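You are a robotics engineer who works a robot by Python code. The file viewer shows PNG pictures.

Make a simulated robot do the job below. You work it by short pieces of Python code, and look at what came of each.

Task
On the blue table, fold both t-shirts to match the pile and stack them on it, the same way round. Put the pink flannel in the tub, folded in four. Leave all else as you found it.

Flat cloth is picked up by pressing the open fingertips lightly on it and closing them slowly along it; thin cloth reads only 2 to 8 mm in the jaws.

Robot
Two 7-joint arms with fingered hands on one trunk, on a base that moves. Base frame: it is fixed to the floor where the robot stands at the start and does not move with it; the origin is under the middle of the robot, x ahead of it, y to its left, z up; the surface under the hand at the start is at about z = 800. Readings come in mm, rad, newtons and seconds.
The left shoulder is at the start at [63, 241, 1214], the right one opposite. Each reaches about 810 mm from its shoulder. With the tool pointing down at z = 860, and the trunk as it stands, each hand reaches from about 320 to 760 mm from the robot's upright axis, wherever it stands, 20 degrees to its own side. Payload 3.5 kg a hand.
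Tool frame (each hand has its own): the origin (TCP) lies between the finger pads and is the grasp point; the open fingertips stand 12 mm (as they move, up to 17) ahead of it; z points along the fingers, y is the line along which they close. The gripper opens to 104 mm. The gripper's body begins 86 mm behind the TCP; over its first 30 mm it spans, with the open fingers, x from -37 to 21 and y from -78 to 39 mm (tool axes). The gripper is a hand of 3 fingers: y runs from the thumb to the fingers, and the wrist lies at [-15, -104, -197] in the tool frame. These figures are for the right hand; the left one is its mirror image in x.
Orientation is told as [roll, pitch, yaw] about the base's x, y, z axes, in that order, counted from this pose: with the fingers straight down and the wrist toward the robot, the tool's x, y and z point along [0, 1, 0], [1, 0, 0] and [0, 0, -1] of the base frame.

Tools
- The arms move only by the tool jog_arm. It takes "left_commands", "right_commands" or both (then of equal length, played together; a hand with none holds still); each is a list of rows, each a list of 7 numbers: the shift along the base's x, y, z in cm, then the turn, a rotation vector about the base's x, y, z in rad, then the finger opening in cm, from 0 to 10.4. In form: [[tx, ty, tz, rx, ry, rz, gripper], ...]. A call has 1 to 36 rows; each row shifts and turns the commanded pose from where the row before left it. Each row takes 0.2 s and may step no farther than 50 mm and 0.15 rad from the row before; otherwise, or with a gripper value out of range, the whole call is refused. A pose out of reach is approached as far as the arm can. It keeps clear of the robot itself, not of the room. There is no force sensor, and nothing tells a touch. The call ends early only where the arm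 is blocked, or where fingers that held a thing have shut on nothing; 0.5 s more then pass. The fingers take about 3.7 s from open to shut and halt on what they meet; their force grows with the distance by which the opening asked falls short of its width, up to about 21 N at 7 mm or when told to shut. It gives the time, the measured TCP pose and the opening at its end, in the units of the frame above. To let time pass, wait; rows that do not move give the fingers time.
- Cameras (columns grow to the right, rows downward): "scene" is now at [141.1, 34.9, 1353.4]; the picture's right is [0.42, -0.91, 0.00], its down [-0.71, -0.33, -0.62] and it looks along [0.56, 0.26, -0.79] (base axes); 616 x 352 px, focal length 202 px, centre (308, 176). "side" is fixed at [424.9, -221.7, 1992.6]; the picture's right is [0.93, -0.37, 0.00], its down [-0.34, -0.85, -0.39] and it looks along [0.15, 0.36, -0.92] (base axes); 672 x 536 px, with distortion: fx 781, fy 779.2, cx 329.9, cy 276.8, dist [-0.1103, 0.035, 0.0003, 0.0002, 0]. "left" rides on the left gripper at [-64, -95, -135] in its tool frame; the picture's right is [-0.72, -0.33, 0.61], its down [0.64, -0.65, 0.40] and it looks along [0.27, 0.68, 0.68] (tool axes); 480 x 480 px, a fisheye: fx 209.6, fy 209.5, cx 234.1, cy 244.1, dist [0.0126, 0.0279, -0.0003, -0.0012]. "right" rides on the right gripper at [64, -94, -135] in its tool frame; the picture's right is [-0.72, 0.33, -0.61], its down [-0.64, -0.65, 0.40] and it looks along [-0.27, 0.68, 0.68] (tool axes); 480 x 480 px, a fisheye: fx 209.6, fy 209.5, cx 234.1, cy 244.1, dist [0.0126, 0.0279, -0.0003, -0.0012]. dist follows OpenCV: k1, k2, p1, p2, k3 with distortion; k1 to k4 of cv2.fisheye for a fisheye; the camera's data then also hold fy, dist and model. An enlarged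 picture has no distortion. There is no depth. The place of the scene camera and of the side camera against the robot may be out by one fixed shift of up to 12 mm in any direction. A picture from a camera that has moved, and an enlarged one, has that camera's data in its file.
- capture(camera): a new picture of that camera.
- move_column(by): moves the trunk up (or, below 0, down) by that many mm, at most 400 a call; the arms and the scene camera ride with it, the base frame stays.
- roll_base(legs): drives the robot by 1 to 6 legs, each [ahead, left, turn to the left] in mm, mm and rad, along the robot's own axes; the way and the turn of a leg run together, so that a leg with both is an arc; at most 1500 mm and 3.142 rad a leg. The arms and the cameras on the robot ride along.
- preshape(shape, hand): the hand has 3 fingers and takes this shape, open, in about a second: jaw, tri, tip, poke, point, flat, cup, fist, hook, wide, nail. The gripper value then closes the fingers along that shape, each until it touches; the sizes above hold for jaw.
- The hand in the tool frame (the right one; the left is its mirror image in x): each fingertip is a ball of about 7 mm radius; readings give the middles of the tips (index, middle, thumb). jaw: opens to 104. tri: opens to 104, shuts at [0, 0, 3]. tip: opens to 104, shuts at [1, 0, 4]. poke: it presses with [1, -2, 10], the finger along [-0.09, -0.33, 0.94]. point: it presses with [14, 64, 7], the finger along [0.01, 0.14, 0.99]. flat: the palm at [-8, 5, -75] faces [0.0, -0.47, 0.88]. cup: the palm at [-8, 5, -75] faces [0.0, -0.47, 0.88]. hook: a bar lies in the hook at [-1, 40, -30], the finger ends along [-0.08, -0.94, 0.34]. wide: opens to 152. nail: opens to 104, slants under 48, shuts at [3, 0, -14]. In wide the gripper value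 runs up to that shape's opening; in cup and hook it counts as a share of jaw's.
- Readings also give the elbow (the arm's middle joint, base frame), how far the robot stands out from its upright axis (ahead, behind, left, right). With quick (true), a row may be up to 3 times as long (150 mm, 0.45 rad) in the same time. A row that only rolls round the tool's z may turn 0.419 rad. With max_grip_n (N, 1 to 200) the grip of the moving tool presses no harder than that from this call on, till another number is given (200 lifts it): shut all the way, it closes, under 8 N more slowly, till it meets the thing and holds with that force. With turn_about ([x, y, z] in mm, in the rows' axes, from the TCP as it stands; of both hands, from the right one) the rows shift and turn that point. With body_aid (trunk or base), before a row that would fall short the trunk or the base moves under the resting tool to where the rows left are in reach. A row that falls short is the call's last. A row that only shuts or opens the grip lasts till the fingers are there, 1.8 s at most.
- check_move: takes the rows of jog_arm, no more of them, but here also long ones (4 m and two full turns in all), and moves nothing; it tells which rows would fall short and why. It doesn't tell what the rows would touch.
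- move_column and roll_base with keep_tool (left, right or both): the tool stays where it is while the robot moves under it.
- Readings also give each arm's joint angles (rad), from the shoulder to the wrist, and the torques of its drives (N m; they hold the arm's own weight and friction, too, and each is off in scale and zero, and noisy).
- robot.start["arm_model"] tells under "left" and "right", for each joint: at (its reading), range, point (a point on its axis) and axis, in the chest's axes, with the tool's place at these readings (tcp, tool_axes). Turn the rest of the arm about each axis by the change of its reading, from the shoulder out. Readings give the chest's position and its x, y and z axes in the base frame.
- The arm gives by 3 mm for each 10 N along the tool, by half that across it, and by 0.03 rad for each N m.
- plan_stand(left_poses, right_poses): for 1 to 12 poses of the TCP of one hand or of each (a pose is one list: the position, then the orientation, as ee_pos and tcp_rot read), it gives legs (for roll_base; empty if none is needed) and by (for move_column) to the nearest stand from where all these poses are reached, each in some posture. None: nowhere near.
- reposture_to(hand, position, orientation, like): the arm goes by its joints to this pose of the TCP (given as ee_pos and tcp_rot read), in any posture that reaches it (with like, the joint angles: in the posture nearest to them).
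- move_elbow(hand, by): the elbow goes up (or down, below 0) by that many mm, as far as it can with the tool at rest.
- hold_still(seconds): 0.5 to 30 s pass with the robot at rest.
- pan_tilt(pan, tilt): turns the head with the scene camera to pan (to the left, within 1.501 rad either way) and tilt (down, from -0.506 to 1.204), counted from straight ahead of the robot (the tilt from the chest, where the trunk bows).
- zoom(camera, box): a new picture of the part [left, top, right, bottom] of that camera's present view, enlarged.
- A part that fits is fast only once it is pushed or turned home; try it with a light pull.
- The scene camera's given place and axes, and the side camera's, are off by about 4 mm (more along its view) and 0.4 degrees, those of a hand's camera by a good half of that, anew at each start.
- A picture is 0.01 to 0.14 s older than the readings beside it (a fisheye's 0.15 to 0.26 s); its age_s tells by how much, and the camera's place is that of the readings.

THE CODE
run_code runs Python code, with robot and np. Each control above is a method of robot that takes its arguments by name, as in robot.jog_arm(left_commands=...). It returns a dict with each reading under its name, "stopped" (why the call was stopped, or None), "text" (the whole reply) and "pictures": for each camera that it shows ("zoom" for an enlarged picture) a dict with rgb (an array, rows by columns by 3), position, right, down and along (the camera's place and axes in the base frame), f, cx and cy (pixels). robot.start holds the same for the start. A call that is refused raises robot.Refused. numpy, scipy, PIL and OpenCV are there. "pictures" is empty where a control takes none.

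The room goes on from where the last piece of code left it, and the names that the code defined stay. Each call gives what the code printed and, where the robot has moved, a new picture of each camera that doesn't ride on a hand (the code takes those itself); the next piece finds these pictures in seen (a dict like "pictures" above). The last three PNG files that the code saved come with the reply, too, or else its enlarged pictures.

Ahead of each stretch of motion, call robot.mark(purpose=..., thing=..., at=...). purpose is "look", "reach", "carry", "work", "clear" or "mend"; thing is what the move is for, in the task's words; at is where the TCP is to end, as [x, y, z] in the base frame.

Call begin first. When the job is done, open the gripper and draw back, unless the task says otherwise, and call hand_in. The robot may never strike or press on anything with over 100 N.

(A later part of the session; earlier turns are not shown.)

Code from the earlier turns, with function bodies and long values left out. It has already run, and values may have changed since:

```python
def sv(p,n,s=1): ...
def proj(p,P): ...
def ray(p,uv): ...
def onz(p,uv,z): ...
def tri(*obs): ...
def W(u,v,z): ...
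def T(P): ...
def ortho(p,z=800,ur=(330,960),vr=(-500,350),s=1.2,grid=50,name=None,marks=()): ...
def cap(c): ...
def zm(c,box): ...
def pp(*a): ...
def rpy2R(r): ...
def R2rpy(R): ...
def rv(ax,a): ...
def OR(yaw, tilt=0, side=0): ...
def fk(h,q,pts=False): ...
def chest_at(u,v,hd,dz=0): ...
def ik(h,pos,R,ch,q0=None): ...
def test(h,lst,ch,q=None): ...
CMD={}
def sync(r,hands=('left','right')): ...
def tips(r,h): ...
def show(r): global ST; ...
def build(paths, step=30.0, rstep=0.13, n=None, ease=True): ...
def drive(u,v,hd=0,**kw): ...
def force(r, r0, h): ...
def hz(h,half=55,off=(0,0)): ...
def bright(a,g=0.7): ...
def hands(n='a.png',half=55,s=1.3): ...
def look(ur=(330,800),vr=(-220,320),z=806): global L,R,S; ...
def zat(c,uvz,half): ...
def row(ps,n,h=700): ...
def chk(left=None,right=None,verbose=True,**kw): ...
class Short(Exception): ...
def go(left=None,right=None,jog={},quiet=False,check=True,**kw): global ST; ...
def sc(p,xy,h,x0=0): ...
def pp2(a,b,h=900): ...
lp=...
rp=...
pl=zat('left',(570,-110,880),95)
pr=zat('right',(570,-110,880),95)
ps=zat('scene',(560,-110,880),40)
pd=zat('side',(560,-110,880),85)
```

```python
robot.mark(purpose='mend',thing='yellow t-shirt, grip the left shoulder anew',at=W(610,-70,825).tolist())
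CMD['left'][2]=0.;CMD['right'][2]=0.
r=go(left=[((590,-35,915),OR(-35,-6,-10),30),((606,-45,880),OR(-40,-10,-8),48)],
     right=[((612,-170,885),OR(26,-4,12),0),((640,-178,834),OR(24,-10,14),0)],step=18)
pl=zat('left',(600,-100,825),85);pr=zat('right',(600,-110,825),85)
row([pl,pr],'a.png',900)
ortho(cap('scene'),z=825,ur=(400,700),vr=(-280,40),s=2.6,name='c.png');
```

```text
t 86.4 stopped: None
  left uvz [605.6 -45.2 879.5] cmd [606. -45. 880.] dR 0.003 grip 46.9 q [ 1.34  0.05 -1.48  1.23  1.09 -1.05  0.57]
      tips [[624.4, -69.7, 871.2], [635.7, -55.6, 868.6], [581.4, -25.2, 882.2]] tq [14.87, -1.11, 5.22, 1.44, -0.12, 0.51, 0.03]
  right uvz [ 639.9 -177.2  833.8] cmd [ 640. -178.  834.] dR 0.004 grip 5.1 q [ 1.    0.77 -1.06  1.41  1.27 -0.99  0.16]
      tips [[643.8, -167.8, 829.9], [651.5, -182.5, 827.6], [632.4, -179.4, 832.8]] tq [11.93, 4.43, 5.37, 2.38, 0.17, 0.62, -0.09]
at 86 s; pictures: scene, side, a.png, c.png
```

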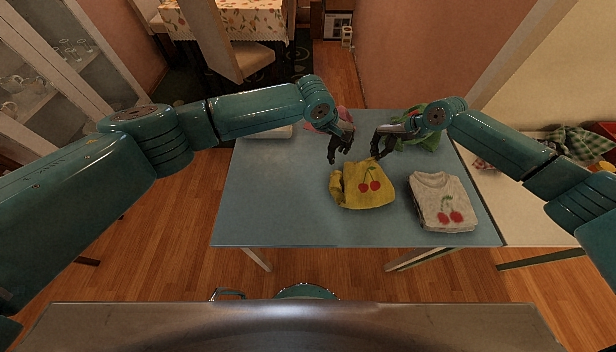

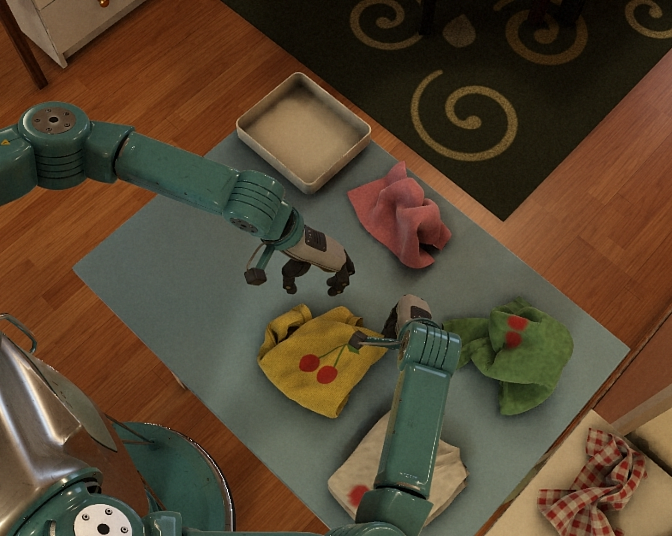

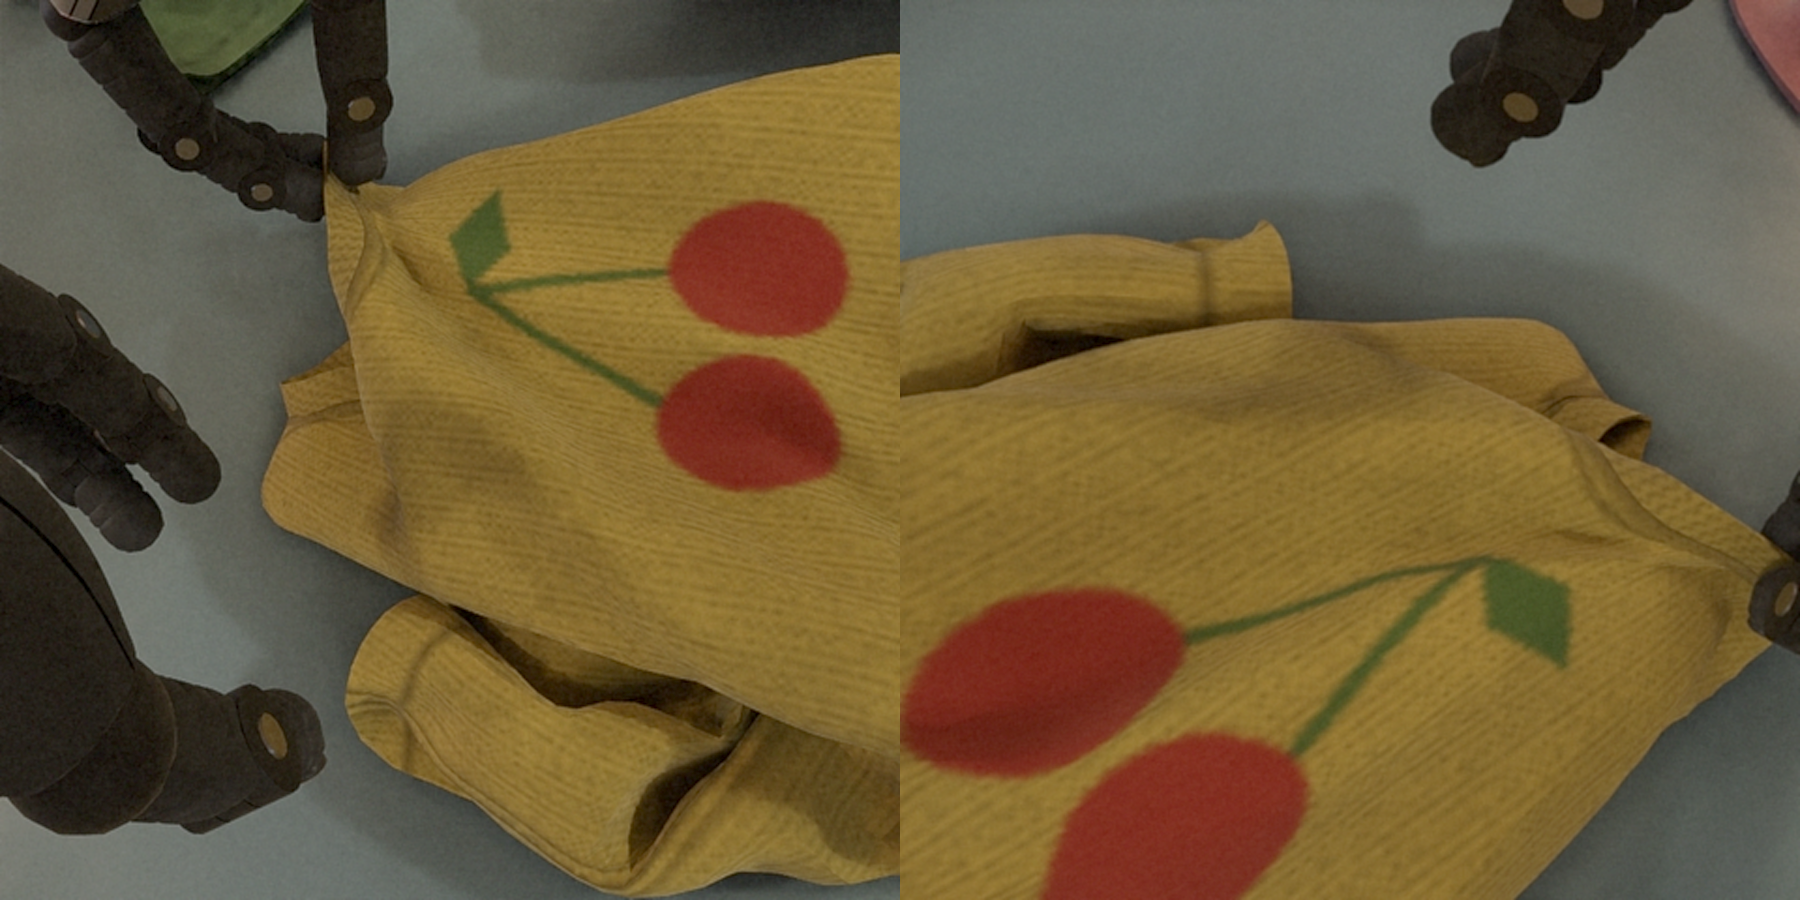

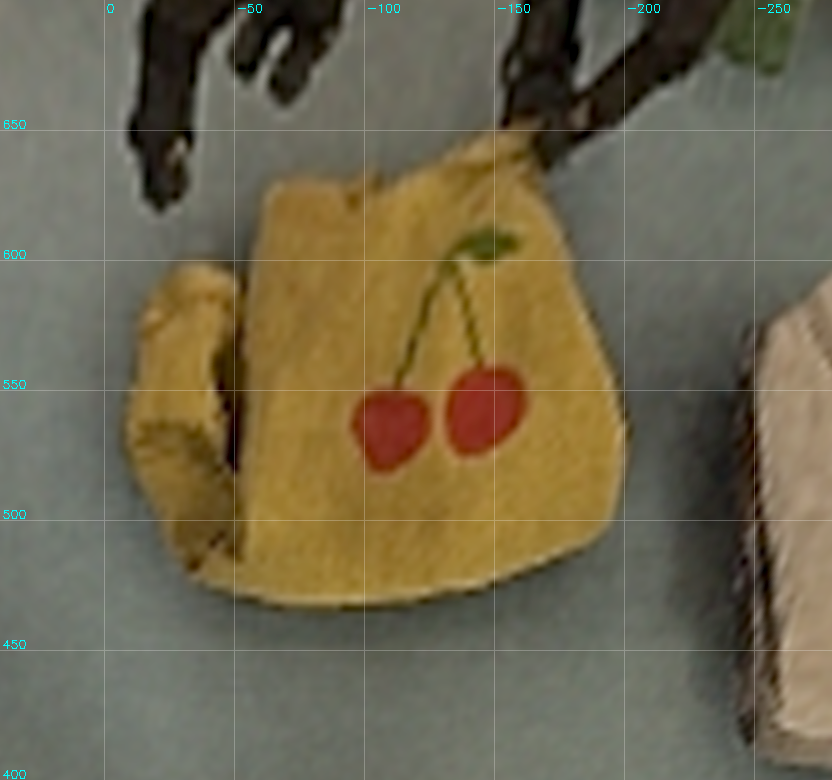

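```python
pp2((270,520),(1542,322));pp2((292,425),(1603,400));pp2((281,384),(1650,420))
pp2((415,596),(1288,290));pp2((472,290),(1490,560))
for p_,xy,x0 in [(pl,(390,560),0),(pr,(1290,320),900),(pr,(1430,375),900)]:
    print([T(onz(*sc(p_,xy,900,x0),z)).round() for z in (815,825,835)])
```

```text
[640.2 -78.5 798.8] [1.3 1.3]
[ 641.1 -107.3  801.6] [0.1 0.1]
[ 648.1 -118.9  803. ] [0.2 0.2]
[586.6 -64.6 829. ] [2.8 2.8]
[ 590.1 -138.9  838.1] [0.3 0.3]
[array([596., -74., 815.]), array([593., -72., 825.]), array([590., -70., 835.])]
[array([588., -61., 815.]), array([587., -68., 825.]), array([586., -74., 835.])]
[array([606., -87., 815.]), array([604., -92., 825.]), array([601., -98., 835.])]
at 86 s; pictures: none, as the robot has not moved
```

```python
r=go(left=[((628,-82,850),OR(-24,-12,-10),42),((628,-85,818.5),OR(-22,-12,-10),42)],step=18)
a=hz('left',70)
r=go(left=[((616,-82,814),OR(-22,-8,-10),0)],n=9,ease=False,jog=dict(max_grip_n=12))
b=hz('left',70)
row([a,b],'a.png')
```

```text
t 88.1 stopped: None
  left uvz [628.6 -84.9 819.1] cmd [628.  -85.  818.5] dR 0.003 grip 43.1 q [ 1.24 -0.21 -1.48  0.78  0.96 -0.96  0.77]
      tips [[651.8, -101.3, 810.4], [657.8, -85.6, 808.5], [602.0, -74.8, 822.7]] tq [12.97, -3.72, 3.16, 1.32, -0.03, 0.32, -0.04]
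  right uvz [ 639.8 -177.8  834. ] cmd [ 640. -178.  834.] dR 0.002 grip 5.1 q [ 1.    0.77 -1.06  1.41  1.27 -0.99  0.16]
      tips [[643.8, -168.5, 830.1], [651.5, -183.1, 827.8], [632.4, -180.0, 833.0]] tq [12.05, 3.82, 5.29, 2.16, 0.2, 0.56, -0.08]
t 90.7 stopped: None
  left uvz [615.9 -81.2 814.3] cmd [616. -82. 814.] dR 0.006 grip 11.4 q [ 1.24 -0.12 -1.57  1.    0.86 -0.92  0.96]
      tips [[622.0, -89.9, 810.6], [628.8, -75.6, 809.4], [613.0, -81.4, 815.1]] tq [13.84, -2.67, 4.32, 1.12, -0.03, 0.22, -0.08]
  right uvz [ 639.7 -177.9  833.9] cmd [ 640. -178.  834.] dR 0.002 grip 5.1 q [ 1.    0.77 -1.06  1.41  1.27 -0.99  0.16]
      tips [[643.7, -168.6, 830.0], [651.5, -183.2, 827.7], [632.3, -180.1, 832.9]] tq [12.16, 3.78, 5.22, 2.21, 0.19, 0.52, -0.06]
at 91 s; pictures: scene, side, a.png
```

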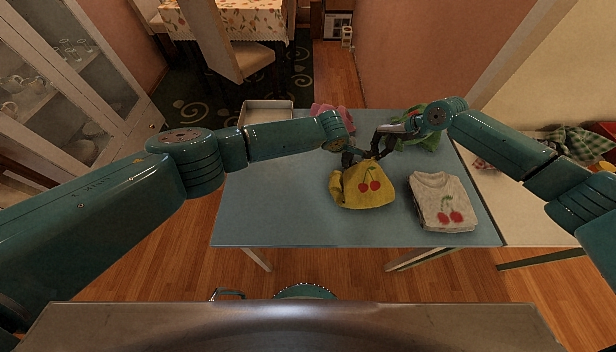

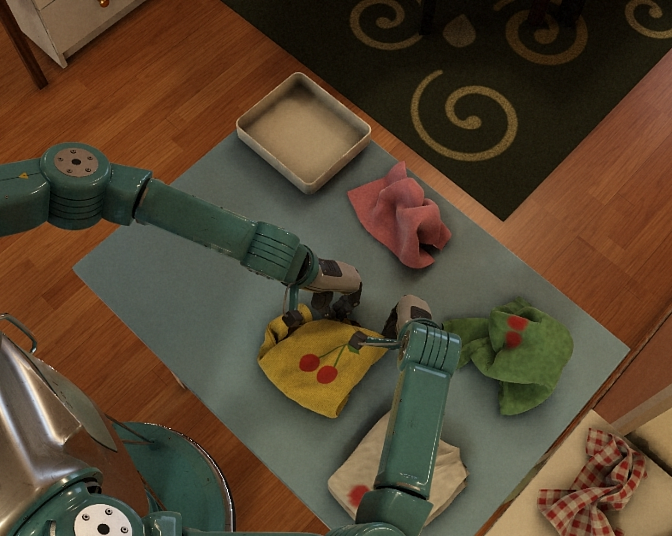

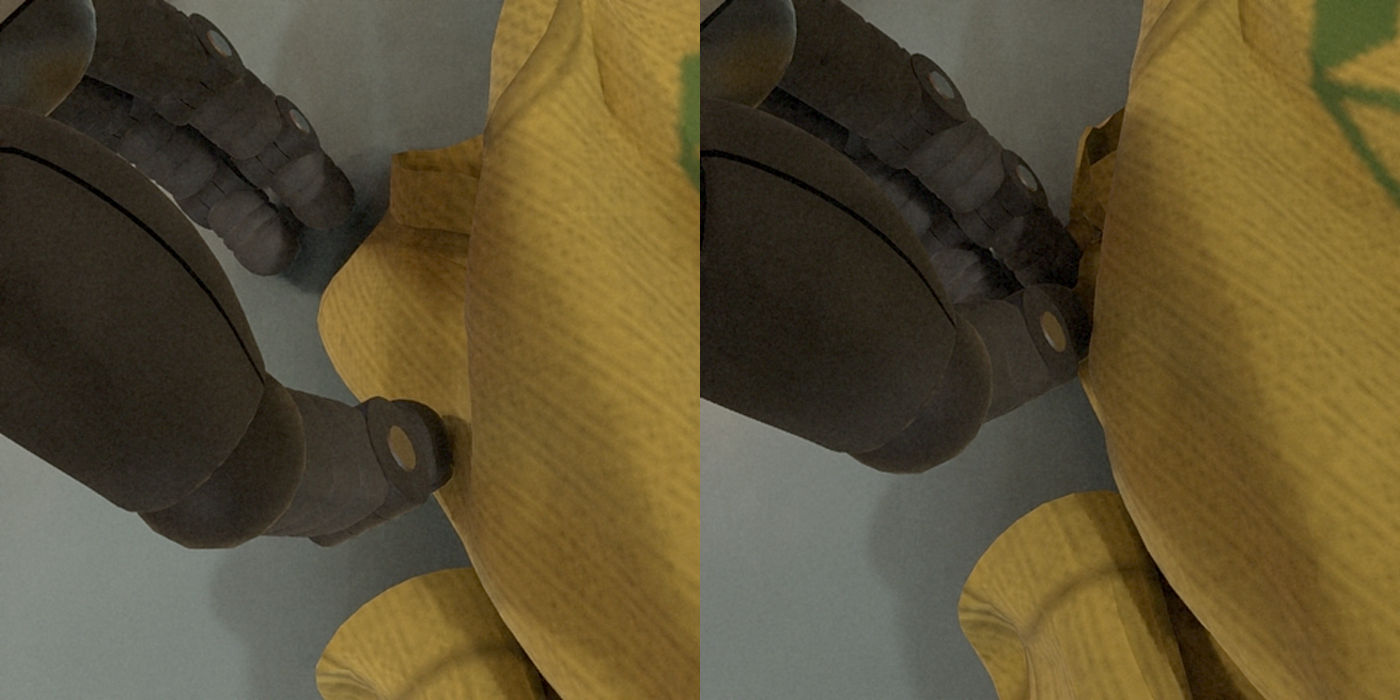

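```python
r=go(left=[((616,-80,860),OR(-24,-6,-10),0)],right=[((622,-173,872),OR(25,-6,13),0)],step=14)
pl=hz('left',70);pr=zat('right',(610,-110,860),75)
row([pl,pr,zat('scene',(610,-110,860),28)],'a.png',600)
```

```text
['stopped in row 5 (left hand): the held thing left the tool; the commanded pose is now the measured one'] stopped in row 5 (left hand): the held thing left the tool; the commanded pose is now the measured one
t 92.2 stopped: stopped in row 5 (left hand): the held thing left the tool; the commanded pose is now the measured one
  left uvz [615.5 -79.6 859.9] cmd [615.5 -79.6 859.9] dR 0.000 grip 0.0 q [ 1.3  -0.05 -1.53  1.16  0.86 -1.    0.98]
      tips [[616.9, -88.1, 856.1], [622.6, -71.2, 853.8], [608.9, -77.0, 857.8]] tq [14.9, -2.87, 5.02, 1.15, -0.15, 0.39, -0.01]
  right uvz [ 621.8 -173.4  872. ] cmd [ 621.8 -173.4  872. ] dR 0.000 grip 5.1 q [ 0.98  0.88 -1.03  1.63  1.23 -0.99  0.26]
      tips [[625.9, -164.0, 868.4], [634.0, -178.4, 866.6], [614.5, -175.8, 870.5]] tq [11.77, 3.9, 5.5, 1.84, 0.22, 0.53, -0.09]
Traceback (most recent call last):
  File "code47", line 2, in <module>
    r=go(left=[((616,-80,860),OR(-24,-6,-10),0)],right=[((622,-173,872),OR(25,-6,13),0)],step=14)
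  File "code24", line 26, in go
    print([l for l in r['text'].split('\n') if 'reach' in l or 'stop' in l],r['stopped']); sync(r,tuple(end)); show(r); raise Short('fell short')
                                                                                                                        ^^^^^^^^^^^^^^^^^^^^^^^^^
Short: fell short
at 92 s; pictures: scene, side
```

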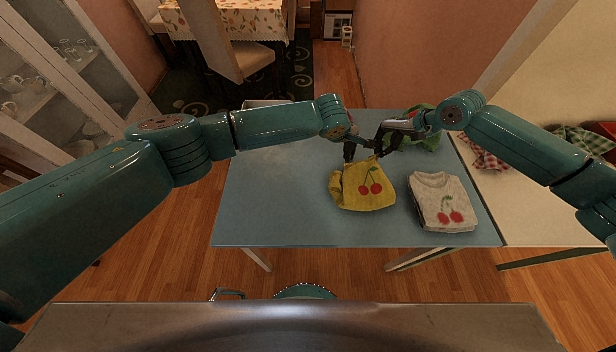

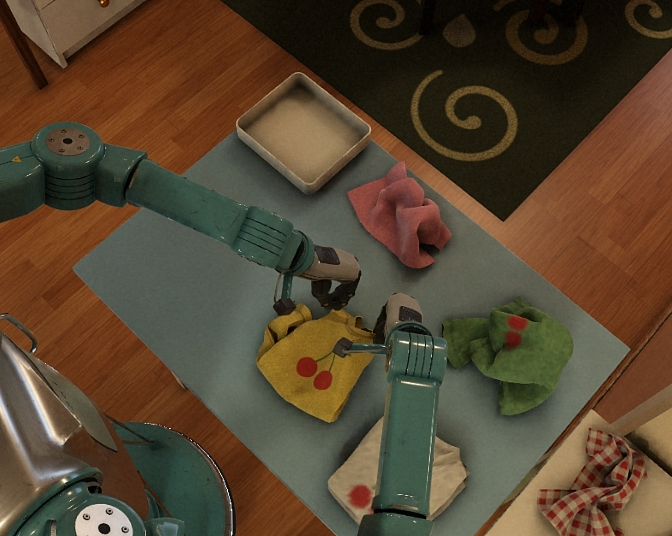

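```python
CMD['left'][2]=0.;CMD['right'][2]=0.
pl=zat('left',(600,-100,835),85);pr=zat('right',(600,-110,835),85);ps=zat('scene',(570,-110,840),35);pd=zat('side',(570,-110,840),75)
row([pl,pr],'a.png',900);row([ps,pd],'b.png',650)
```

```text
at 92 s; pictures: a.png, b.png
```

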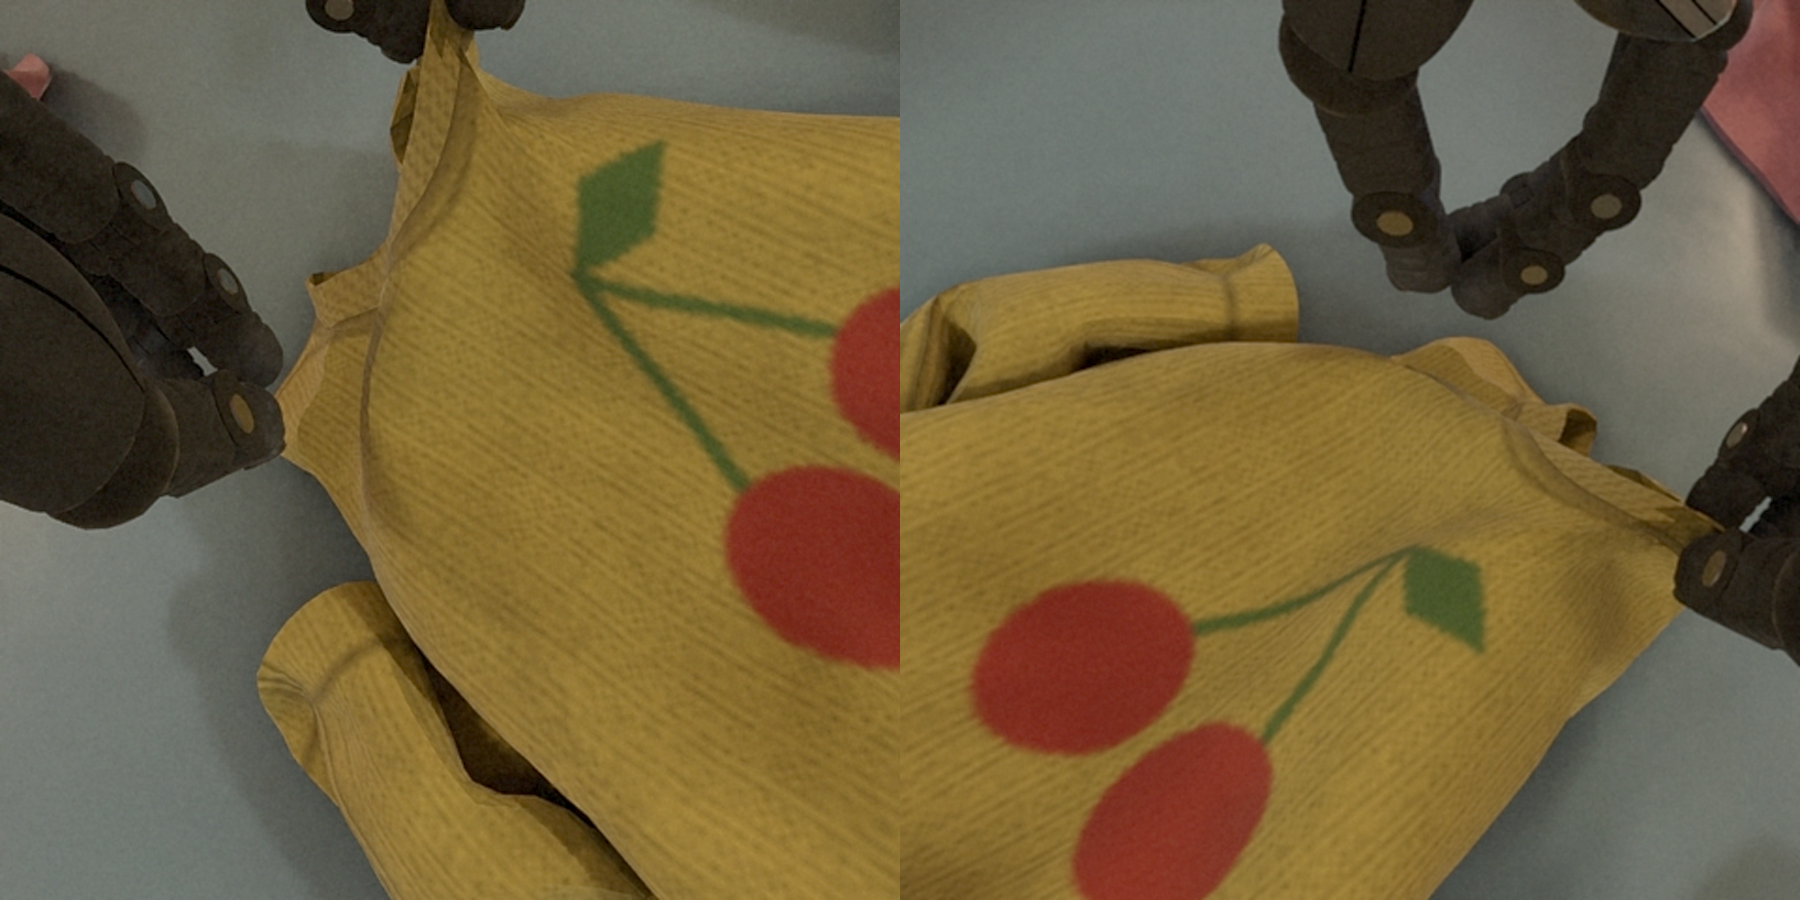

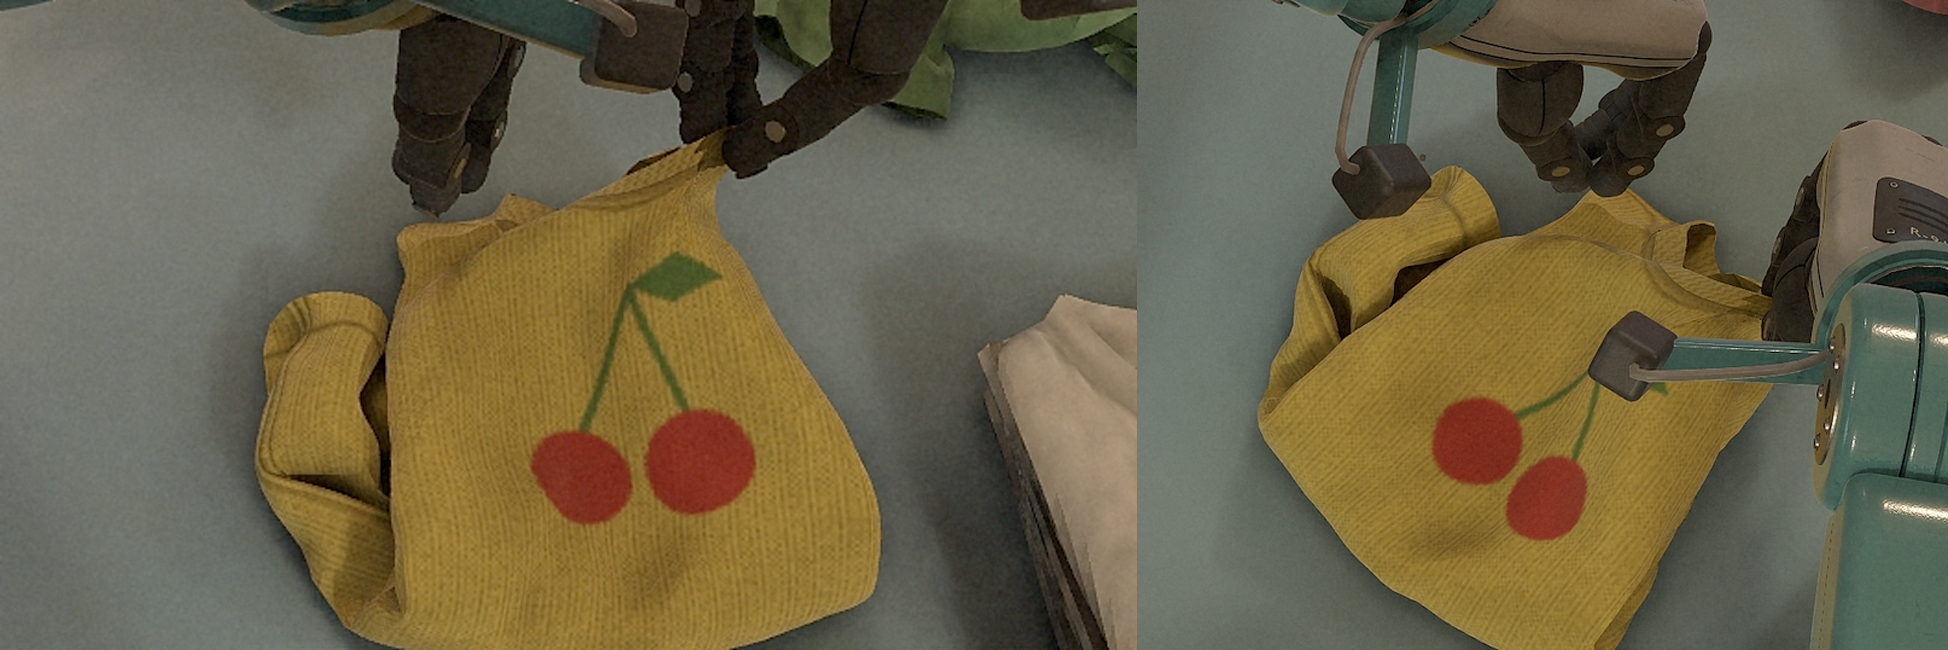

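```python
pp(sc(pl,(281,452),900),sc(ps,(398,235),650),sc(pd,(1597,190),650,1137),sc(pr,(1445,340),900,900))
pp(sc(pl,(308,280),900),sc(ps,(513,195),650),sc(pd,(1713,226),650,1137),sc(pr,(1595,425),900,900))
pp(sc(pl,(320,325),900),sc(pr,(1545,405),900,900),sc(pd,(1665,225),650,1137))
pp(sc(pl,(577,275),900),sc(pr,(1413,550),900,900))
ortho(pd,z=820,ur=(500,700),vr=(-220,0),s=4,grid=20,name='a.png');
```

```text
[632.  -72.3 797.6] [3.4 7.7 4.2 4.8]
[ 654.7 -115.7  794.9] [2.9 5.4 2.3 2.5]
[ 636.1 -107.6  810. ] [0.1 0.6 0.5]
[ 575.9 -135.6  853.6] [0.5 0.5]
at 92 s; pictures: a.png
```

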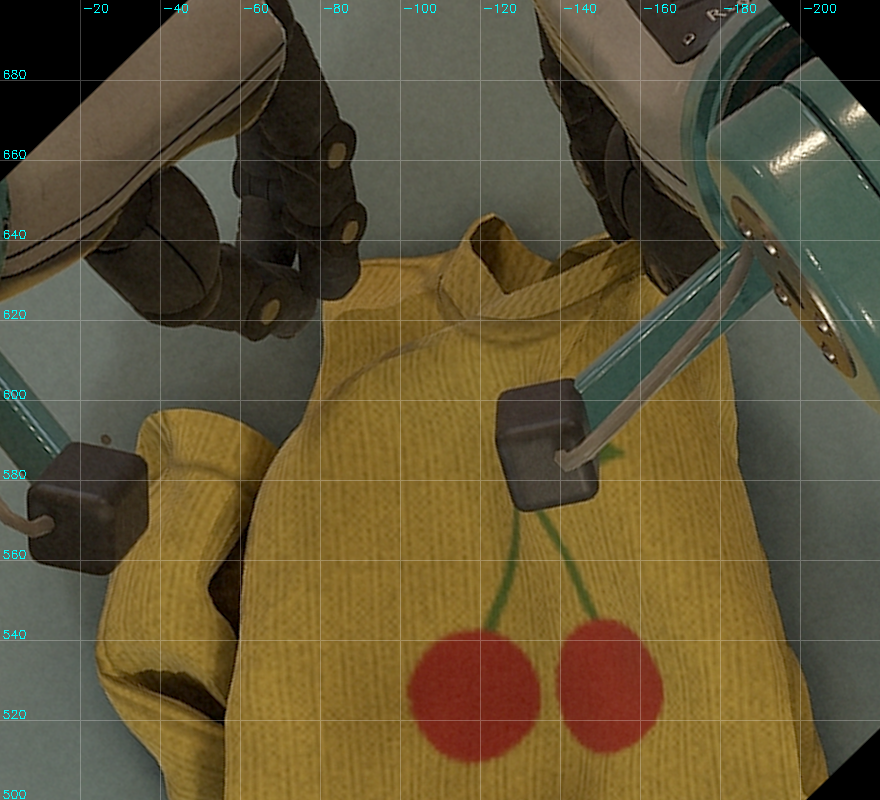

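```python
r=go(left=[((622,-92,868),OR(-16,0,-18),40)],right=[((628,-180,862),OR(28,-4,18),0)],n=7)
r=go(left=[((622,-94,813.5),OR(-16,3,-18),40)],right=[((630,-182,845),OR(28,-4,18),0)],step=14)
a=hz('left',70);a2=zat('right',(615,-95,815),50)
row([a,a2],'a.png')
```

```text
t 94.2 stopped: None
  left uvz [621.8 -92.3 868.4] cmd [622. -92. 868.] dR 0.005 grip 36.5 q [ 1.23  0.01 -1.49  1.27  0.65 -0.94  1.25]
      tips [[645.6, -106.4, 866.4], [650.4, -91.1, 861.5], [595.1, -85.6, 865.8]] tq [14.12, -2.1, 5.33, 1.92, -0.25, 0.45, -0.01]
  right uvz [ 628.2 -180.2  862.4] cmd [ 628. -180.  862.] dR 0.002 grip 5.1 q [ 0.94  0.87 -0.99  1.51  1.41 -0.93  0.04]
      tips [[631.8, -170.3, 859.8], [640.6, -184.1, 856.6], [621.4, -181.8, 860.8]] tq [11.22, 4.54, 5.33, 2.56, 0.24, 0.56, -0.02]
t 95.8 stopped: None
  left uvz [622.2 -94.  816.3] cmd [622.  -94.  813.5] dR 0.004 grip 38.1 q [ 1.14 -0.02 -1.54  1.17  0.5  -0.8   1.31]
      tips [[646.1, -107.9, 815.7], [651.0, -92.8, 810.8], [595.6, -87.5, 812.3]] tq [12.12, -3.07, 2.98, 1.39, -0.1, 0.24, -0.11]
  right uvz [ 629.3 -181.4  845.5] cmd [ 630. -182.  845.] dR 0.003 grip 5.1 q [ 0.92  0.85 -0.99  1.47  1.42 -0.9  -0.  ]
      tips [[632.9, -171.4, 842.9], [641.7, -185.2, 839.7], [622.5, -182.9, 843.9]] tq [11.28, 4.53, 5.36, 2.46, 0.25, 0.51, -0.02]
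at 96 s; pictures: scene, side, a.png
```

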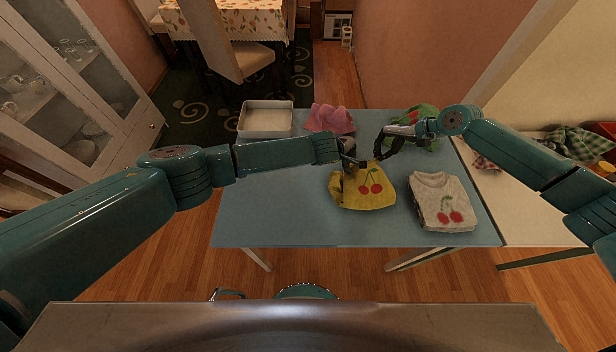

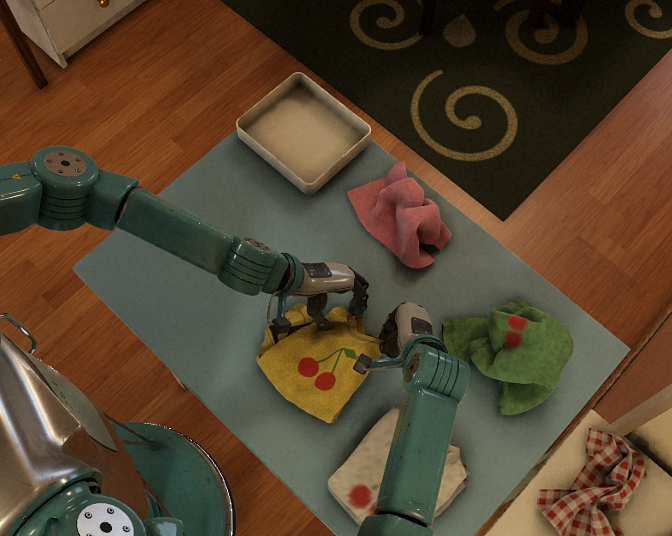

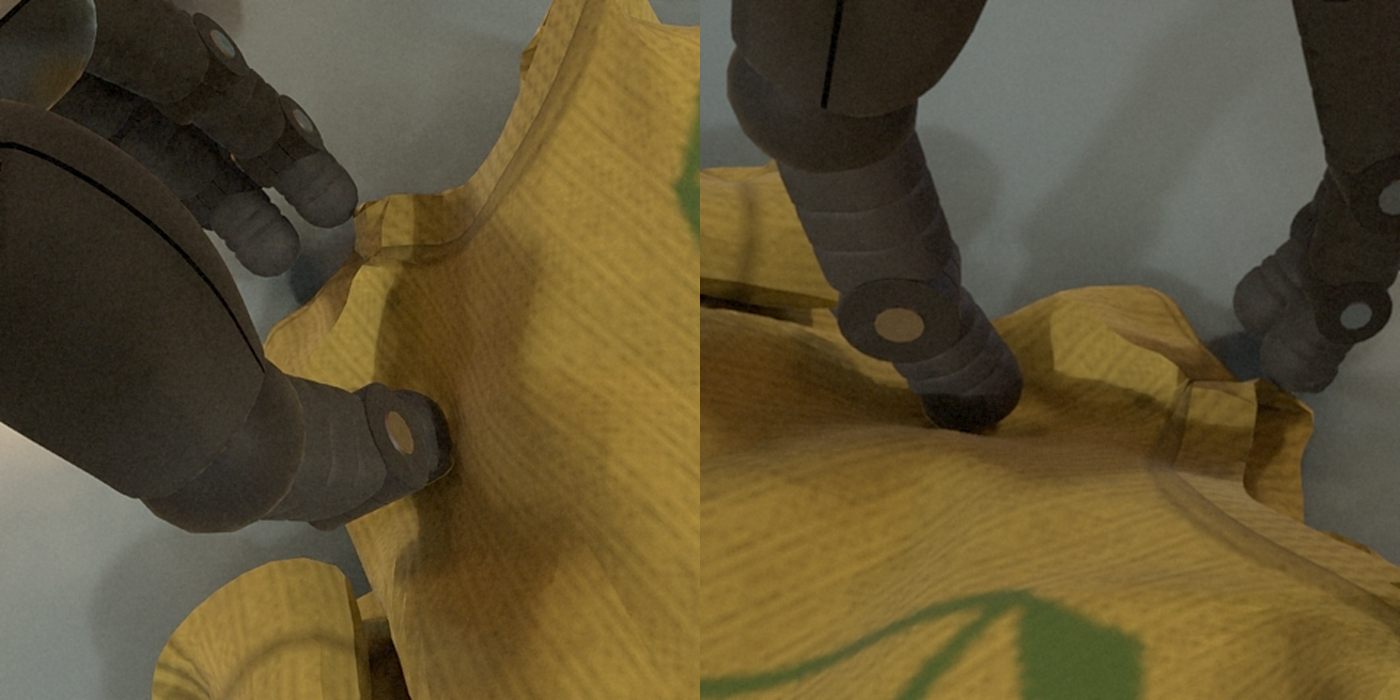

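```python
r=go(left=[((608,-89,813),OR(-16,-2,-16),0)],n=9,ease=False,jog=dict(max_grip_n=12))
a=hz('left',60);a2=zat('right',(610,-92,815),50)
row([a,a2],'a.png')
```

```text
t 98.3 stopped: None
  left uvz [608.8 -89.2 813.7] cmd [608. -89. 813.] dR 0.005 grip 13.0 q [ 1.16 -0.03 -1.55  1.18  0.59 -0.89  1.26]
      tips [[616.1, -97.9, 812.6], [622.8, -82.8, 808.4], [603.0, -89.0, 814.2]] tq [12.26, -3.12, 3.57, 1.8, 0.08, 0.02, -0.11]
  right uvz [ 629.4 -181.5  845.5] cmd [ 630. -182.  845.] dR 0.002 grip 5.1 q [ 0.92  0.85 -0.99  1.47  1.42 -0.9  -0.  ]
      tips [[633.0, -171.6, 842.9], [641.8, -185.4, 839.7], [622.6, -183.1, 843.9]] tq [11.6, 4.66, 5.39, 2.28, 0.29, 0.54, -0.05]
at 98 s; pictures: scene, side, a.png
```

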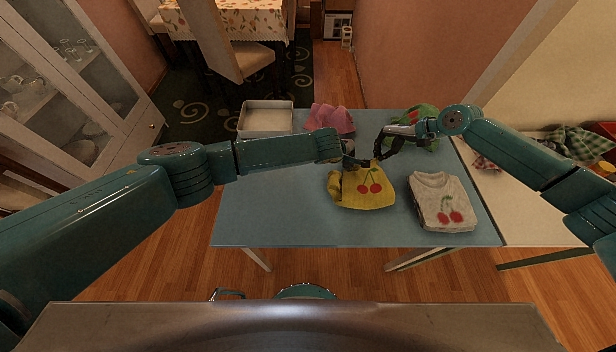

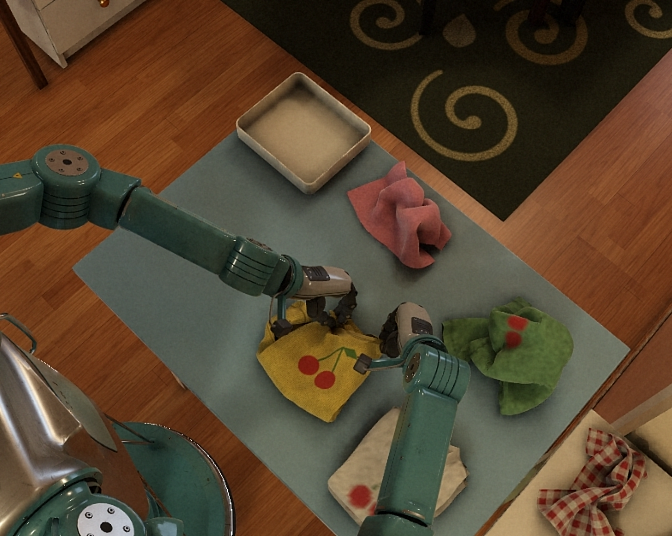

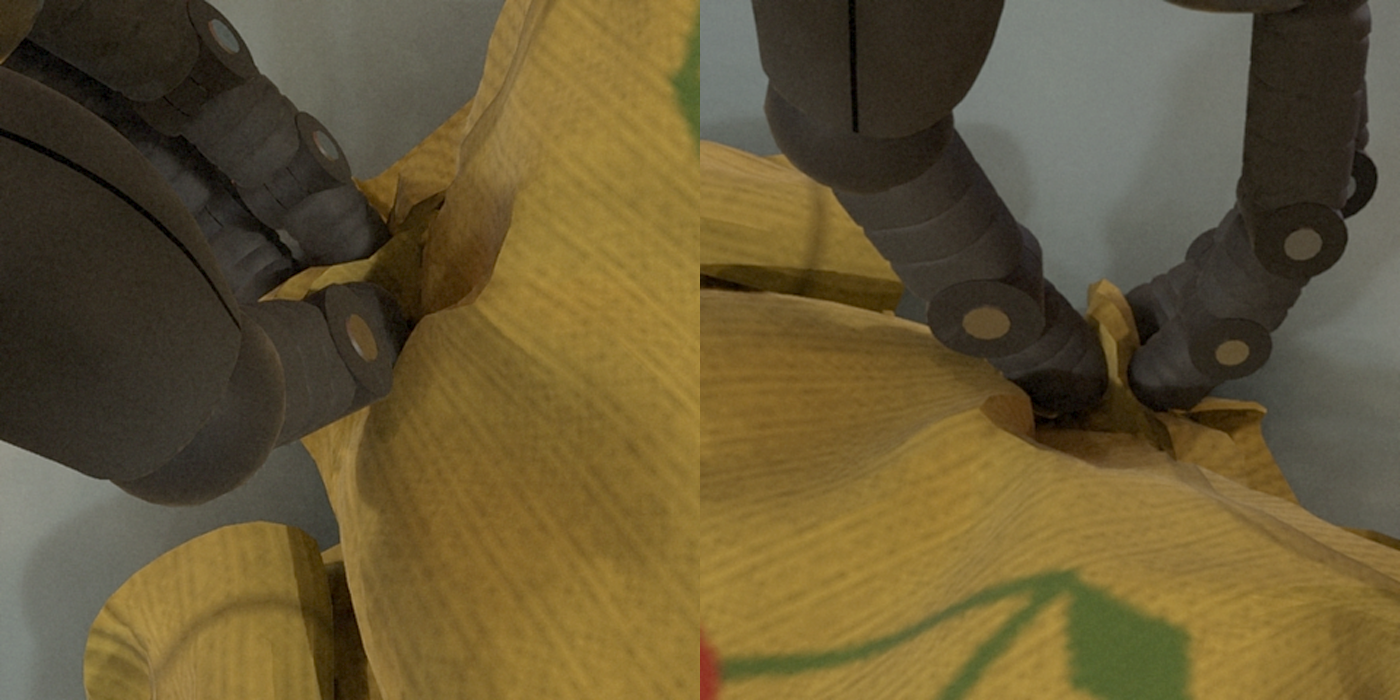

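```python
robot.mark(purpose='mend',thing='yellow t-shirt, lift to hang straight',at=W(640,2,1165).tolist())
lp=[((605,-84,875),OR(-22,-2,-15),0),((575,-40,1000),OR(-28,5,-13),0),((600,45,1115),OR(-30,12,-12),0),((640,98,1165),OR(-30,15,-12),0)]
rp=[((612,-178,888),OR(28,-2,16),0),((575,-134,1012),OR(28,5,13),0),((600,-49,1127),OR(30,12,12),0),((640,4,1177),OR(30,15,12),0)]
r=go(left=lp,right=rp,step=28)
row([zat('scene',(640,50,1000),80),zat('side',(640,50,1000),150)],'a.png')
row([cap('left'),cap('right')],'b.png',800)
```

```text
t 102.3 stopped: None
  left uvz [ 641.1   98.5 1164.9] cmd [ 640.   98. 1165.] dR 0.005 grip 7.0 q [ 1.65  0.65 -1.16  1.84  1.23 -1.11  0.74]
      tips [[644.7, 89.0, 1165.0], [655.4, 101.3, 1161.9], [635.0, 100.4, 1161.5]] tq [13.75, -0.36, 6.25, -0.5, -0.35, 0.62, 0.09]
  right uvz [ 640.5    5.  1177.1] cmd [ 640.    4. 1177.] dR 0.005 grip 5.1 q [ 1.5   0.55 -0.91  1.82  1.15 -1.31  0.66]
      tips [[644.4, 15.1, 1176.4], [654.3, 1.7, 1175.5], [634.7, 3.4, 1173.3]] tq [13.12, 1.41, 5.34, 0.93, -0.28, 0.88, 0.02]
at 104 s; pictures: scene, side, b.png
```

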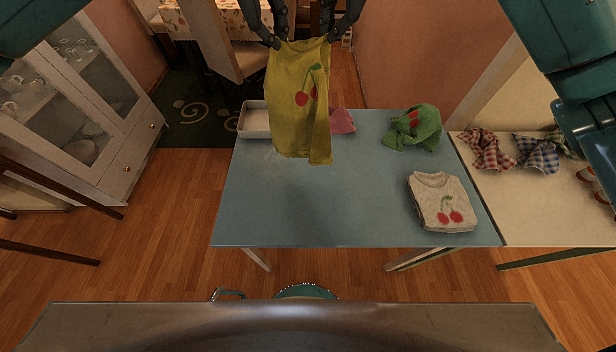

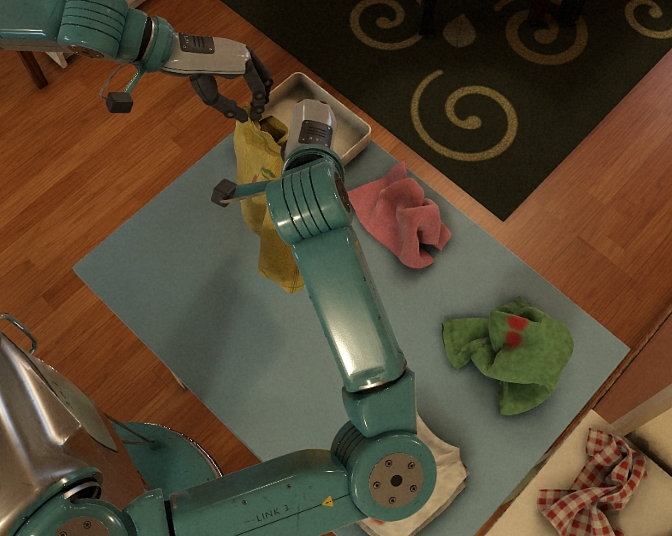

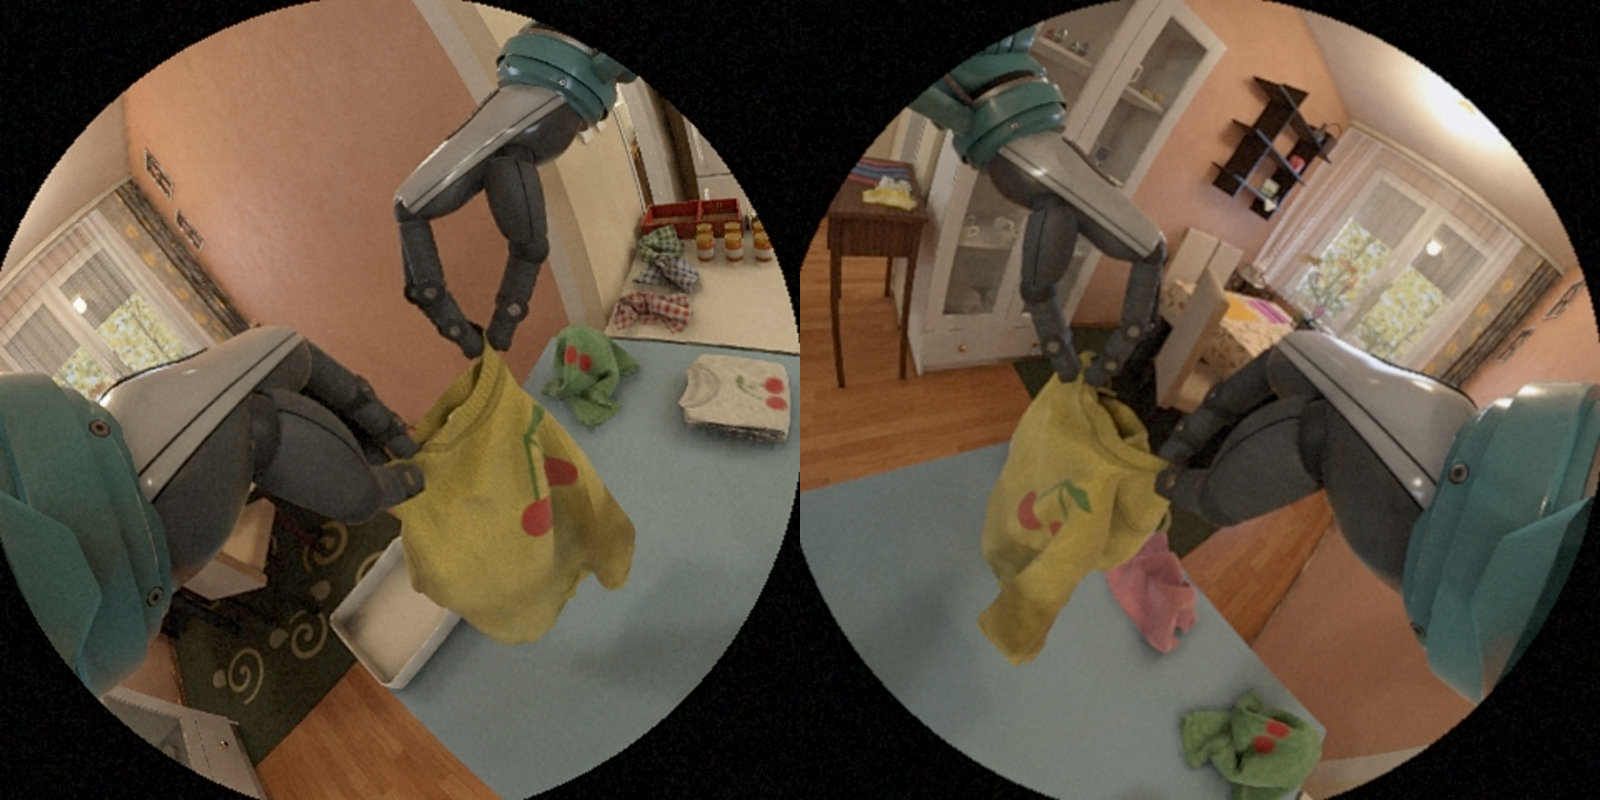

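```python
robot.mark(purpose='mend',thing='yellow t-shirt, lay it out back up',at=W(408,-2,822).tolist())
def both(c,half,seq,dz=0):
    lp=[((u,c+half,z),OR(-y,t,-s),0) for u,z,y,t,s in seq]
    rp=[((u,c-half,z+dz),OR(y,t,s),0) for u,z,y,t,s in seq]
    return lp,rp
seq=[(735,1168,30,15,12),(728,1125,30,15,12),(680,1065,30,12,12),(560,945,36,8,12),(450,848,44,4,10),(410,822,46,2,8)]
lp,rp=both(45,47,seq,4)
r=go(left=lp,right=rp,step=28)
look()
row([zat('scene',(570,45,810),70)],'c.png',900)
```

```text
t 108.9 stopped: None
  left uvz [410.8  92.7 822.5] cmd [410.  92. 822.] dR 0.004 grip 6.2 q [ 0.88  0.76 -1.54  2.26  0.37 -0.96  0.89]
      tips [[411.7, 82.9, 820.3], [425.2, 93.7, 818.3], [405.2, 96.8, 820.5]] tq [8.01, 1.09, 3.43, 3.33, -0.07, 0.33, -0.02]
  right uvz [409.8  -1.6 826.1] cmd [410.  -2. 826.] dR 0.003 grip 4.2 q [ 0.65  0.78 -1.29  2.29  0.43 -1.01  0.69]
      tips [[411.2, 8.9, 824.3], [422.9, -2.8, 821.9], [404.0, -5.5, 824.2]] tq [6.64, 3.18, 3.34, 3.78, -0.02, 0.7, -0.1]
at 109 s; pictures: scene, side, a.png, b.png, c.png
```

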